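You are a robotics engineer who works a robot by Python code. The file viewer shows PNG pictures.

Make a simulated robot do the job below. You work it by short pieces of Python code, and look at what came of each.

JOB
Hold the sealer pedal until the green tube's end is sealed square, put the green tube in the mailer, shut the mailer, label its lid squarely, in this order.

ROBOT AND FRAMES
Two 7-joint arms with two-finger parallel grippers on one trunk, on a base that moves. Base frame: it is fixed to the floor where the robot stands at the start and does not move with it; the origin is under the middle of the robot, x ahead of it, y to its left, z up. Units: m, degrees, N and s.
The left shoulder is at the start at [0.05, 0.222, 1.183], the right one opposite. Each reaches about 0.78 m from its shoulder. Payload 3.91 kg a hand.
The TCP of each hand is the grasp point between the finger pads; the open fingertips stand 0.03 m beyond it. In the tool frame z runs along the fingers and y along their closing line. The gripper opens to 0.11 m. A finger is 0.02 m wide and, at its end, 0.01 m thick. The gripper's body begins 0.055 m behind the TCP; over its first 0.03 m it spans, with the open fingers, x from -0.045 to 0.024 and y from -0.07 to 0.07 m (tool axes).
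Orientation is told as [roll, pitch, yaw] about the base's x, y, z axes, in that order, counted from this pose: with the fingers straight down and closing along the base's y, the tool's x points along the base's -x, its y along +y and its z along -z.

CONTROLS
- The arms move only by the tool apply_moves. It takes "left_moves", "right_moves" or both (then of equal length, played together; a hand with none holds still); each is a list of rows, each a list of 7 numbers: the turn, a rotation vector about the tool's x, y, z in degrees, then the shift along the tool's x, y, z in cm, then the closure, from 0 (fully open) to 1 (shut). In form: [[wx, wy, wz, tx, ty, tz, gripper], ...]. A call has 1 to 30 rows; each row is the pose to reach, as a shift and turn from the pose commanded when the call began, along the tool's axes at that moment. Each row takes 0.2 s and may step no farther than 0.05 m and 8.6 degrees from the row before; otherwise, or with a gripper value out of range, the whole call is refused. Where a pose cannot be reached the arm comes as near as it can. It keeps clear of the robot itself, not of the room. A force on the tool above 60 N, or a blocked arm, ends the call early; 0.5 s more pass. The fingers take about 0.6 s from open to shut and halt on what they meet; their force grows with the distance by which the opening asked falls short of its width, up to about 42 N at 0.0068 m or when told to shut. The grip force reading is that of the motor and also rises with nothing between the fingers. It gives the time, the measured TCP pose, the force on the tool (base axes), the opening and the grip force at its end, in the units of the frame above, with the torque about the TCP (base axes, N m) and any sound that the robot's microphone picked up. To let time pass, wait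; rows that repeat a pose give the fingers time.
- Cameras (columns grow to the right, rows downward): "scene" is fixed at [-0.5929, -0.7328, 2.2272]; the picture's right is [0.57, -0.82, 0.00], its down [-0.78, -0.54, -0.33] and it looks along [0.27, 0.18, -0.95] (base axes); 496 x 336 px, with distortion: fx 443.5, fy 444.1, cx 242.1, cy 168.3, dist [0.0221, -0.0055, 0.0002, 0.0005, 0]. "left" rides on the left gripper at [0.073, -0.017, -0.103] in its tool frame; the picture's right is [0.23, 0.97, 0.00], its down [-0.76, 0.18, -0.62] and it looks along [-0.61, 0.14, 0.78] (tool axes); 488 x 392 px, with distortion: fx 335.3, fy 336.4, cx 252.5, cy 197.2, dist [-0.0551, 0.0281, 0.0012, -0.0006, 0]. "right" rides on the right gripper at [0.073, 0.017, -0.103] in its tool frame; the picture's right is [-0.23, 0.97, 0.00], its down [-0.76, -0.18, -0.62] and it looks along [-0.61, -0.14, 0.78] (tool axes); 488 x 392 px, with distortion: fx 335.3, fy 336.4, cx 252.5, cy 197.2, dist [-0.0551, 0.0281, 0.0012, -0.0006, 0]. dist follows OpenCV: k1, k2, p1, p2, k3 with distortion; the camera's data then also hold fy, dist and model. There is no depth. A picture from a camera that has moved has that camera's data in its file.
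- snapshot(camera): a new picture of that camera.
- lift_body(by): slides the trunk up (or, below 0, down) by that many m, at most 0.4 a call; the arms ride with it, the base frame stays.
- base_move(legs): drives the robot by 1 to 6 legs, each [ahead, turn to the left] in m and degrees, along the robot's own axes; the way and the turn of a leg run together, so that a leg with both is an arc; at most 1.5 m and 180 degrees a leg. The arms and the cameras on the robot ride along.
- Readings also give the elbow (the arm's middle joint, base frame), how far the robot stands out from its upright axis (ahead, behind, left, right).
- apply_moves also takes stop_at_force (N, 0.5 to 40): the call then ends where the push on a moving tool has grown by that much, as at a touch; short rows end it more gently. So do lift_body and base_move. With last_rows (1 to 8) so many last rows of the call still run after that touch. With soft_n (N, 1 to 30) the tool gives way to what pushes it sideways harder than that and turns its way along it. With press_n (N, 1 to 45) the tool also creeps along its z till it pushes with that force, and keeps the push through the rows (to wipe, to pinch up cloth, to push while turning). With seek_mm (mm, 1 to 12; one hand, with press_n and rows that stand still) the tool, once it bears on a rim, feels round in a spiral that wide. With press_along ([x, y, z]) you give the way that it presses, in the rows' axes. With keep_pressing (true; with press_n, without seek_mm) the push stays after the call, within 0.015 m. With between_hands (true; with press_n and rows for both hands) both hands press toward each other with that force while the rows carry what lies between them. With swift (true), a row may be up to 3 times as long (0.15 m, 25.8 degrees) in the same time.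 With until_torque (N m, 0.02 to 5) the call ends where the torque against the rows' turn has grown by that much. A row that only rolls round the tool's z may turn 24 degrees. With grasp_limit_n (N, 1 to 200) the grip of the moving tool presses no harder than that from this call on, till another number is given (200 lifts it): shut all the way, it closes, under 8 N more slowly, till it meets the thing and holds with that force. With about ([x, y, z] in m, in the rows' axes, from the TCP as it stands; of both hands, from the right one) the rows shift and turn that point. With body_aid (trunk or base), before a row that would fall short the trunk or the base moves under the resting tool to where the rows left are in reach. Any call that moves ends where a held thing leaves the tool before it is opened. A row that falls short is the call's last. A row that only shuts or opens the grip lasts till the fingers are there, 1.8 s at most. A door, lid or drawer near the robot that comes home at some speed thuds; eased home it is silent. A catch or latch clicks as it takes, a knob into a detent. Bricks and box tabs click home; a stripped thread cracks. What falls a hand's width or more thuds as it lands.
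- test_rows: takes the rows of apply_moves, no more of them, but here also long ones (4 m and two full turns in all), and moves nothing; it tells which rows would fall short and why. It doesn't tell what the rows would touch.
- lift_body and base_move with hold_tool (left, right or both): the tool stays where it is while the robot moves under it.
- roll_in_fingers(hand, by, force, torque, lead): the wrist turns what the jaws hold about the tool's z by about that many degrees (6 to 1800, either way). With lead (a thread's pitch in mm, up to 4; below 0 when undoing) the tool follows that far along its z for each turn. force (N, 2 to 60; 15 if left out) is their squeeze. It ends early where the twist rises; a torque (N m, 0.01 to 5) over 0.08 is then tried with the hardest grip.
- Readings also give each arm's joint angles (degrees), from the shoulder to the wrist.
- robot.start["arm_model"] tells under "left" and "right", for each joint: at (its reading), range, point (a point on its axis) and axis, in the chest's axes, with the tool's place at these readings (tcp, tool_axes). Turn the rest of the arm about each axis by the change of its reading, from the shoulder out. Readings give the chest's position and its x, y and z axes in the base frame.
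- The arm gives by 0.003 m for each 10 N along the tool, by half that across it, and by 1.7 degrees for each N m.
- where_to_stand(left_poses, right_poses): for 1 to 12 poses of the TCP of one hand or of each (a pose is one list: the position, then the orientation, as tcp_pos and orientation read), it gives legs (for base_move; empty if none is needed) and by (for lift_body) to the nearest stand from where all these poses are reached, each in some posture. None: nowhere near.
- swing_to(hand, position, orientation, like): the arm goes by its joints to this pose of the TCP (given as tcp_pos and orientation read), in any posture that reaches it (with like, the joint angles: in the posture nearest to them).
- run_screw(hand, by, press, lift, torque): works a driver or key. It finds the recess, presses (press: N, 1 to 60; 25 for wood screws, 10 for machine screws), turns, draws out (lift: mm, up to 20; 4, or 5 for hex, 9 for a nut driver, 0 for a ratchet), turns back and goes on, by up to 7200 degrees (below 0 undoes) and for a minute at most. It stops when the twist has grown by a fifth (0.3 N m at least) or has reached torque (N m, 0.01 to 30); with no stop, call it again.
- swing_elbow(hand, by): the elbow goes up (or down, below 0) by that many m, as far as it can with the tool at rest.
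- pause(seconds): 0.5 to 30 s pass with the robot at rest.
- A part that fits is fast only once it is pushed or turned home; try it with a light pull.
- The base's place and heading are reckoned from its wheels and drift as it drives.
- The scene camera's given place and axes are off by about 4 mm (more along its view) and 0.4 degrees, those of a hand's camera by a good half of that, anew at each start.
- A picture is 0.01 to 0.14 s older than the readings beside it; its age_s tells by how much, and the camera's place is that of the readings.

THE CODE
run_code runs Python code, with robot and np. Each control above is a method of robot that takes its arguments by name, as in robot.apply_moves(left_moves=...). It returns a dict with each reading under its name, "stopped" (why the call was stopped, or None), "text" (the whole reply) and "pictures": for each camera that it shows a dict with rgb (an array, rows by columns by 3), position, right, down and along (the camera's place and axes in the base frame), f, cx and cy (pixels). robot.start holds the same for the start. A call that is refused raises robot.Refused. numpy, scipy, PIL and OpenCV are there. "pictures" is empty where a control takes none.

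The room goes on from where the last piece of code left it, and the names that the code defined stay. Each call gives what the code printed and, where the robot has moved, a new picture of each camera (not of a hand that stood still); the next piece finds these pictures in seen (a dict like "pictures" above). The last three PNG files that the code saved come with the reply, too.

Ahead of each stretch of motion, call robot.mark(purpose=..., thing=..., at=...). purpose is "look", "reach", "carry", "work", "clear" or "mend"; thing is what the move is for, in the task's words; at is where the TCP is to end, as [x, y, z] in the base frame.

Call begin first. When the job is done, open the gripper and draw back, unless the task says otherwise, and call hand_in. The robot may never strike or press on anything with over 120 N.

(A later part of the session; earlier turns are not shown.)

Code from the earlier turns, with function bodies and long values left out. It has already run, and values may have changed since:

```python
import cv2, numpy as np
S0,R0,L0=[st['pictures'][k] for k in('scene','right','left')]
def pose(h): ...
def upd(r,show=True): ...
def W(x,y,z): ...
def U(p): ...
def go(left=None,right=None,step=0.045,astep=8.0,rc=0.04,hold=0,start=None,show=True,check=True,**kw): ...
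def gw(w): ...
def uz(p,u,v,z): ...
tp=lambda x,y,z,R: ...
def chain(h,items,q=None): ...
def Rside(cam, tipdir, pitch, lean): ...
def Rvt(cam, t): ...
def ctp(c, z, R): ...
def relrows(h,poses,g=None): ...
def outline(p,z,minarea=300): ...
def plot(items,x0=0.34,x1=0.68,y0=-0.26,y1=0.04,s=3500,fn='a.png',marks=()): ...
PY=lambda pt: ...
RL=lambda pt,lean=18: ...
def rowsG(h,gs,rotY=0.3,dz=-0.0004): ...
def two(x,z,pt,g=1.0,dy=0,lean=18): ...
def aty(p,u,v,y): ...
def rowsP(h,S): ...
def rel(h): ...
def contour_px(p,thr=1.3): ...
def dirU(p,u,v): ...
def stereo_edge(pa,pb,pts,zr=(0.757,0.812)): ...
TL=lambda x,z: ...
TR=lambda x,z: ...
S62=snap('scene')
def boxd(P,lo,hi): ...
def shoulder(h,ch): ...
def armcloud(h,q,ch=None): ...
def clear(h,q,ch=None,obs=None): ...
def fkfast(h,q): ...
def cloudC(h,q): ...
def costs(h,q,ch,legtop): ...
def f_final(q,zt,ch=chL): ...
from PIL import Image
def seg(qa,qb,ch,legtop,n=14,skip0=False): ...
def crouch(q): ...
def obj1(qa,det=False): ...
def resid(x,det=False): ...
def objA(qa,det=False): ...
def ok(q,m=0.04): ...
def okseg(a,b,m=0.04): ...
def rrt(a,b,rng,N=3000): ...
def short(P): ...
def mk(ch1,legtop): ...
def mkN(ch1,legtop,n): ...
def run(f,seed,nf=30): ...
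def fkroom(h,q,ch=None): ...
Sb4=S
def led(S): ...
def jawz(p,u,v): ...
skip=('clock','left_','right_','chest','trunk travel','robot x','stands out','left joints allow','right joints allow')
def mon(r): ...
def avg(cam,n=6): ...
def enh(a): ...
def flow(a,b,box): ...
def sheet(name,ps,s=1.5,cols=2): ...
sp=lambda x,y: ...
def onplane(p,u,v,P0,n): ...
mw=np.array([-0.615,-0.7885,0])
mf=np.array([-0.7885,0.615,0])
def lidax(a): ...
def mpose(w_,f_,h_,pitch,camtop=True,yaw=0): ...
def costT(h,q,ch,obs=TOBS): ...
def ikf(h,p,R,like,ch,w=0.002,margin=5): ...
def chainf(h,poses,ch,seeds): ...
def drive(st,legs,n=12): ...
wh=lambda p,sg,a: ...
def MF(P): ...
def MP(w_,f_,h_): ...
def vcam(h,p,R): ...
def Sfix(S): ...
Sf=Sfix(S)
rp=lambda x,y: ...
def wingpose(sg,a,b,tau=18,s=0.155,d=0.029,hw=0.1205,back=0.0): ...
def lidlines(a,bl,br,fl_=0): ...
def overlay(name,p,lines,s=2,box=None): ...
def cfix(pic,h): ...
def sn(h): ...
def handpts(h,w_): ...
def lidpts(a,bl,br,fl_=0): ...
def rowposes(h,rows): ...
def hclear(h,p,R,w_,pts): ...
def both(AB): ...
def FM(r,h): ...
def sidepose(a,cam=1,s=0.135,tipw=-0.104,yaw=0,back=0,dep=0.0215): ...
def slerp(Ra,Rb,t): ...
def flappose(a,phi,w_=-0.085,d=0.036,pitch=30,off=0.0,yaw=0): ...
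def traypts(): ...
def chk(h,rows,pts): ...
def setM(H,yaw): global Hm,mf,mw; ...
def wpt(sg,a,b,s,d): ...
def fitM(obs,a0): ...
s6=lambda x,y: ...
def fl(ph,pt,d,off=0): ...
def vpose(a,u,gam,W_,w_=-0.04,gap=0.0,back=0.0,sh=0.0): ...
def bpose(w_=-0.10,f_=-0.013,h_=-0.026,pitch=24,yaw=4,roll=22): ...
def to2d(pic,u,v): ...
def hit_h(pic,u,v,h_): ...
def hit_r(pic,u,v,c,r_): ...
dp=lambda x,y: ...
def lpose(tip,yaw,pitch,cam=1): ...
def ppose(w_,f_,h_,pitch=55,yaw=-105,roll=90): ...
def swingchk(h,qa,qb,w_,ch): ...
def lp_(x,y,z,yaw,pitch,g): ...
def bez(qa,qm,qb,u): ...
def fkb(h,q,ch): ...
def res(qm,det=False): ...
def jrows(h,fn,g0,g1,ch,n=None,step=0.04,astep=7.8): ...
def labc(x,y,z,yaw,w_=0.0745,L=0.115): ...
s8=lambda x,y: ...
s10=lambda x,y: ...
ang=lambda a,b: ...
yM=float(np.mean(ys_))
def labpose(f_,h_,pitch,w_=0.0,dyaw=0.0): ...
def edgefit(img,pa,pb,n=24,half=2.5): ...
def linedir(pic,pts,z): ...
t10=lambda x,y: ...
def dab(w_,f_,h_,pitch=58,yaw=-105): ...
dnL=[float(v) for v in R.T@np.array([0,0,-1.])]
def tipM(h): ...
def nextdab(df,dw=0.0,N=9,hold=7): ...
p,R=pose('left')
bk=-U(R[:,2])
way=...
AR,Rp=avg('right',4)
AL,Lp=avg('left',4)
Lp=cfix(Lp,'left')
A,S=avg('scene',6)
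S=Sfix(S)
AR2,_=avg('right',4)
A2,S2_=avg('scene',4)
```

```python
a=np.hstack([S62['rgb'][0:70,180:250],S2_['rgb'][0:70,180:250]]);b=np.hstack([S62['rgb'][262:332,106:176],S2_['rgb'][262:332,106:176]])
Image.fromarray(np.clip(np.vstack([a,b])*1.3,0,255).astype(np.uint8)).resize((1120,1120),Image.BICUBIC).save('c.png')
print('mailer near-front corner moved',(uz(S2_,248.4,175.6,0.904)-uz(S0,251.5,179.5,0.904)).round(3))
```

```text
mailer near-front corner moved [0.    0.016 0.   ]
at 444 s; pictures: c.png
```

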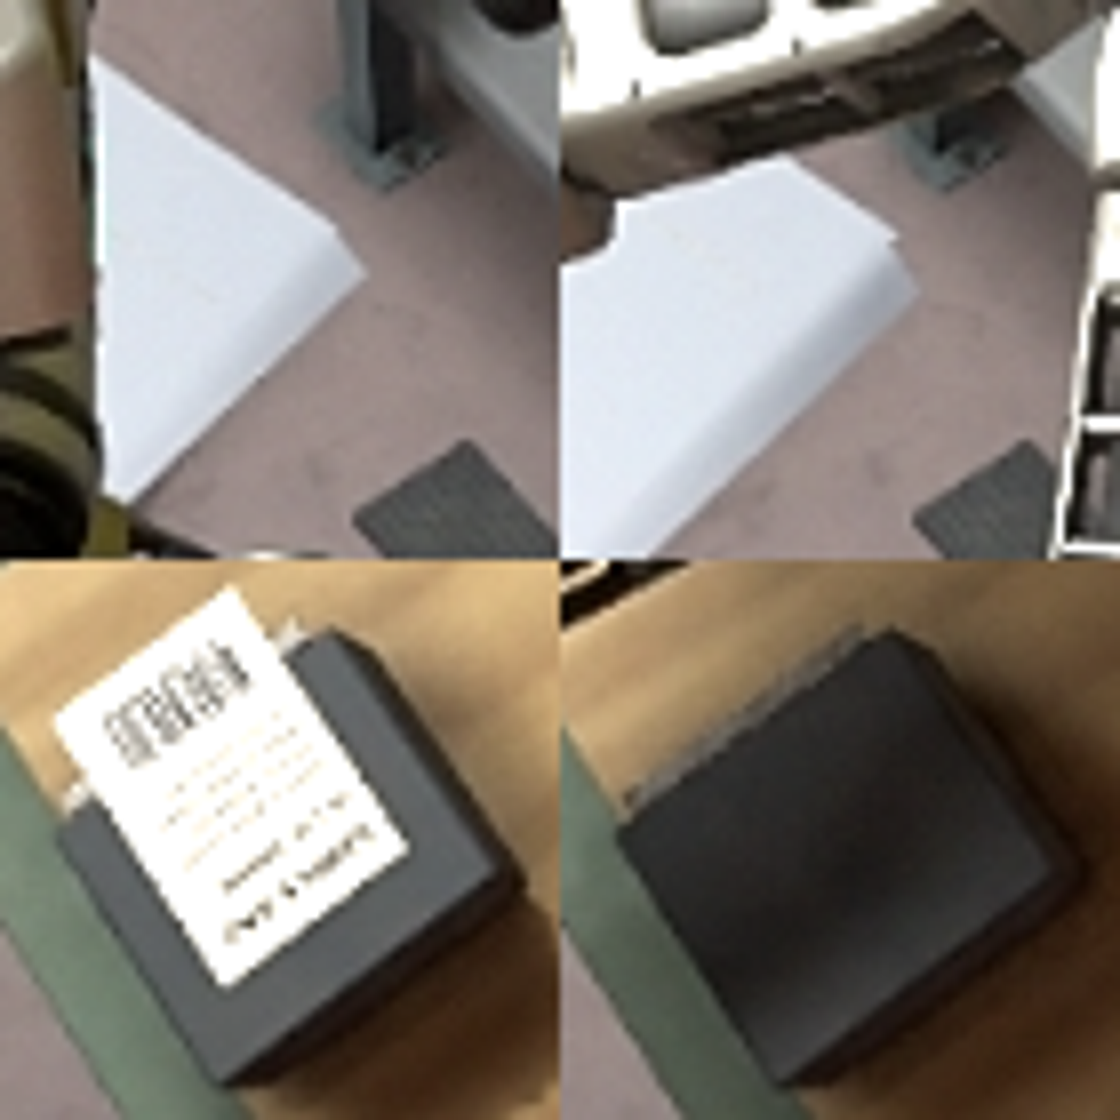

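```python
ks=['S0','S2','S3','S9','S12','S13','S14','S62']
ims=[globals()[k]['rgb'][0:105,75:235] for k in ks]+[Sf['rgb'][0:105,75:235]]
a=np.vstack([np.hstack(ims[i:i+3]) for i in (0,3,6)]);Image.fromarray(a).resize((1440,945),Image.BICUBIC).save('c.png')
print('fold corner',np.linalg.norm(uz(S2_,180+368/8,272/8,0.01)-uz(S2_,180+358/8,290/8,0.01)).round(3),'top corner',np.linalg.norm(uz(S2_,180+337/8,230/8,0.01)-uz(S2_,180+340/8,240/8,0.01)).round(3))
```

```text
fold corner 0.017 top corner 0.009
at 444 s; pictures: c.png
```

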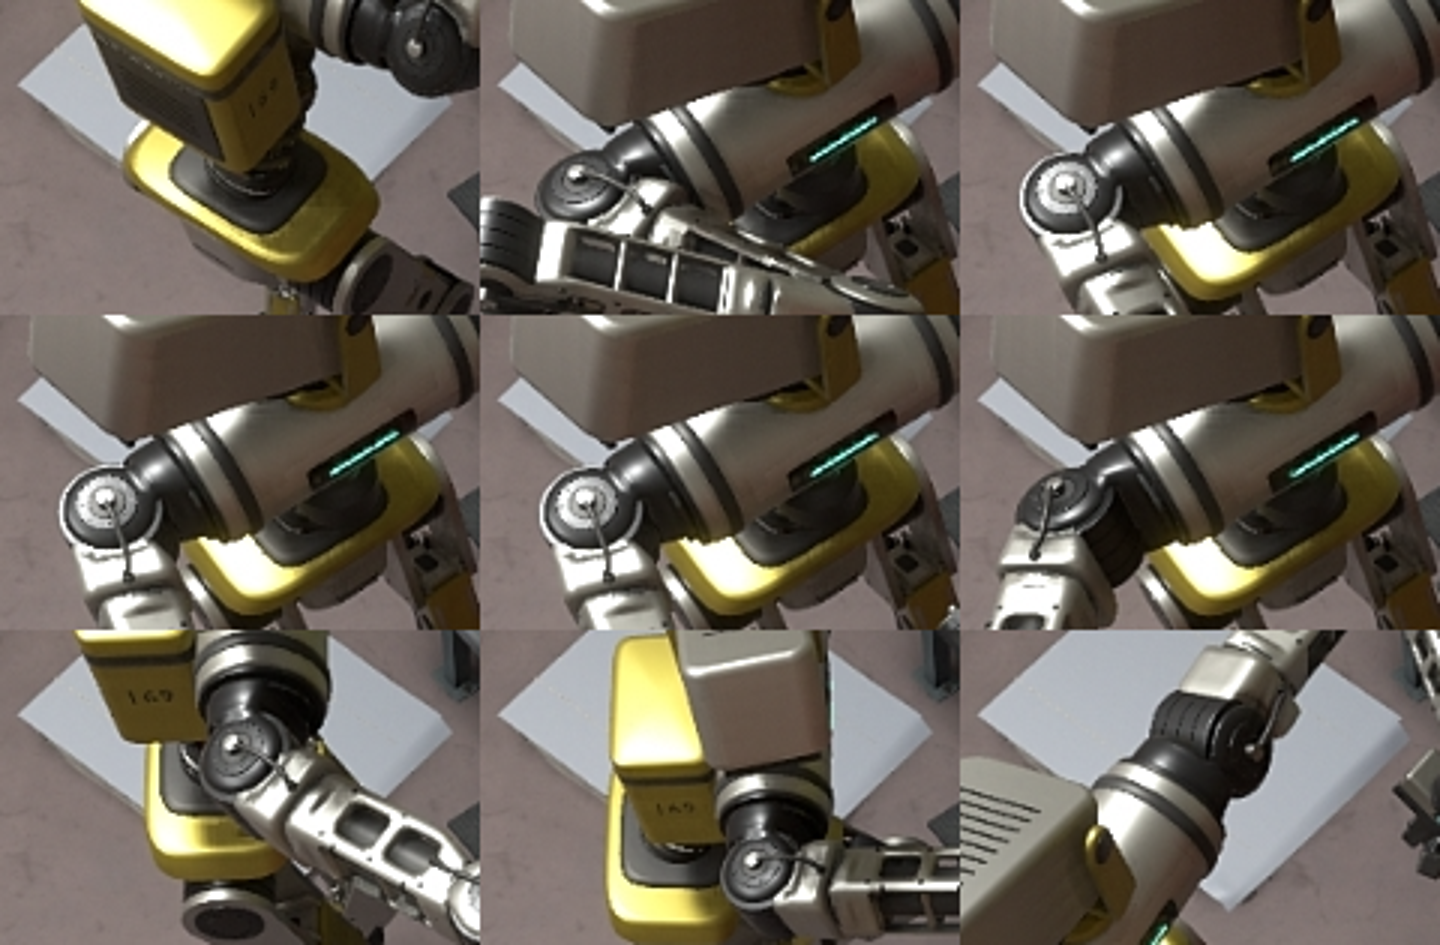

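Request:
hand_in()

```text
Handed in.
```

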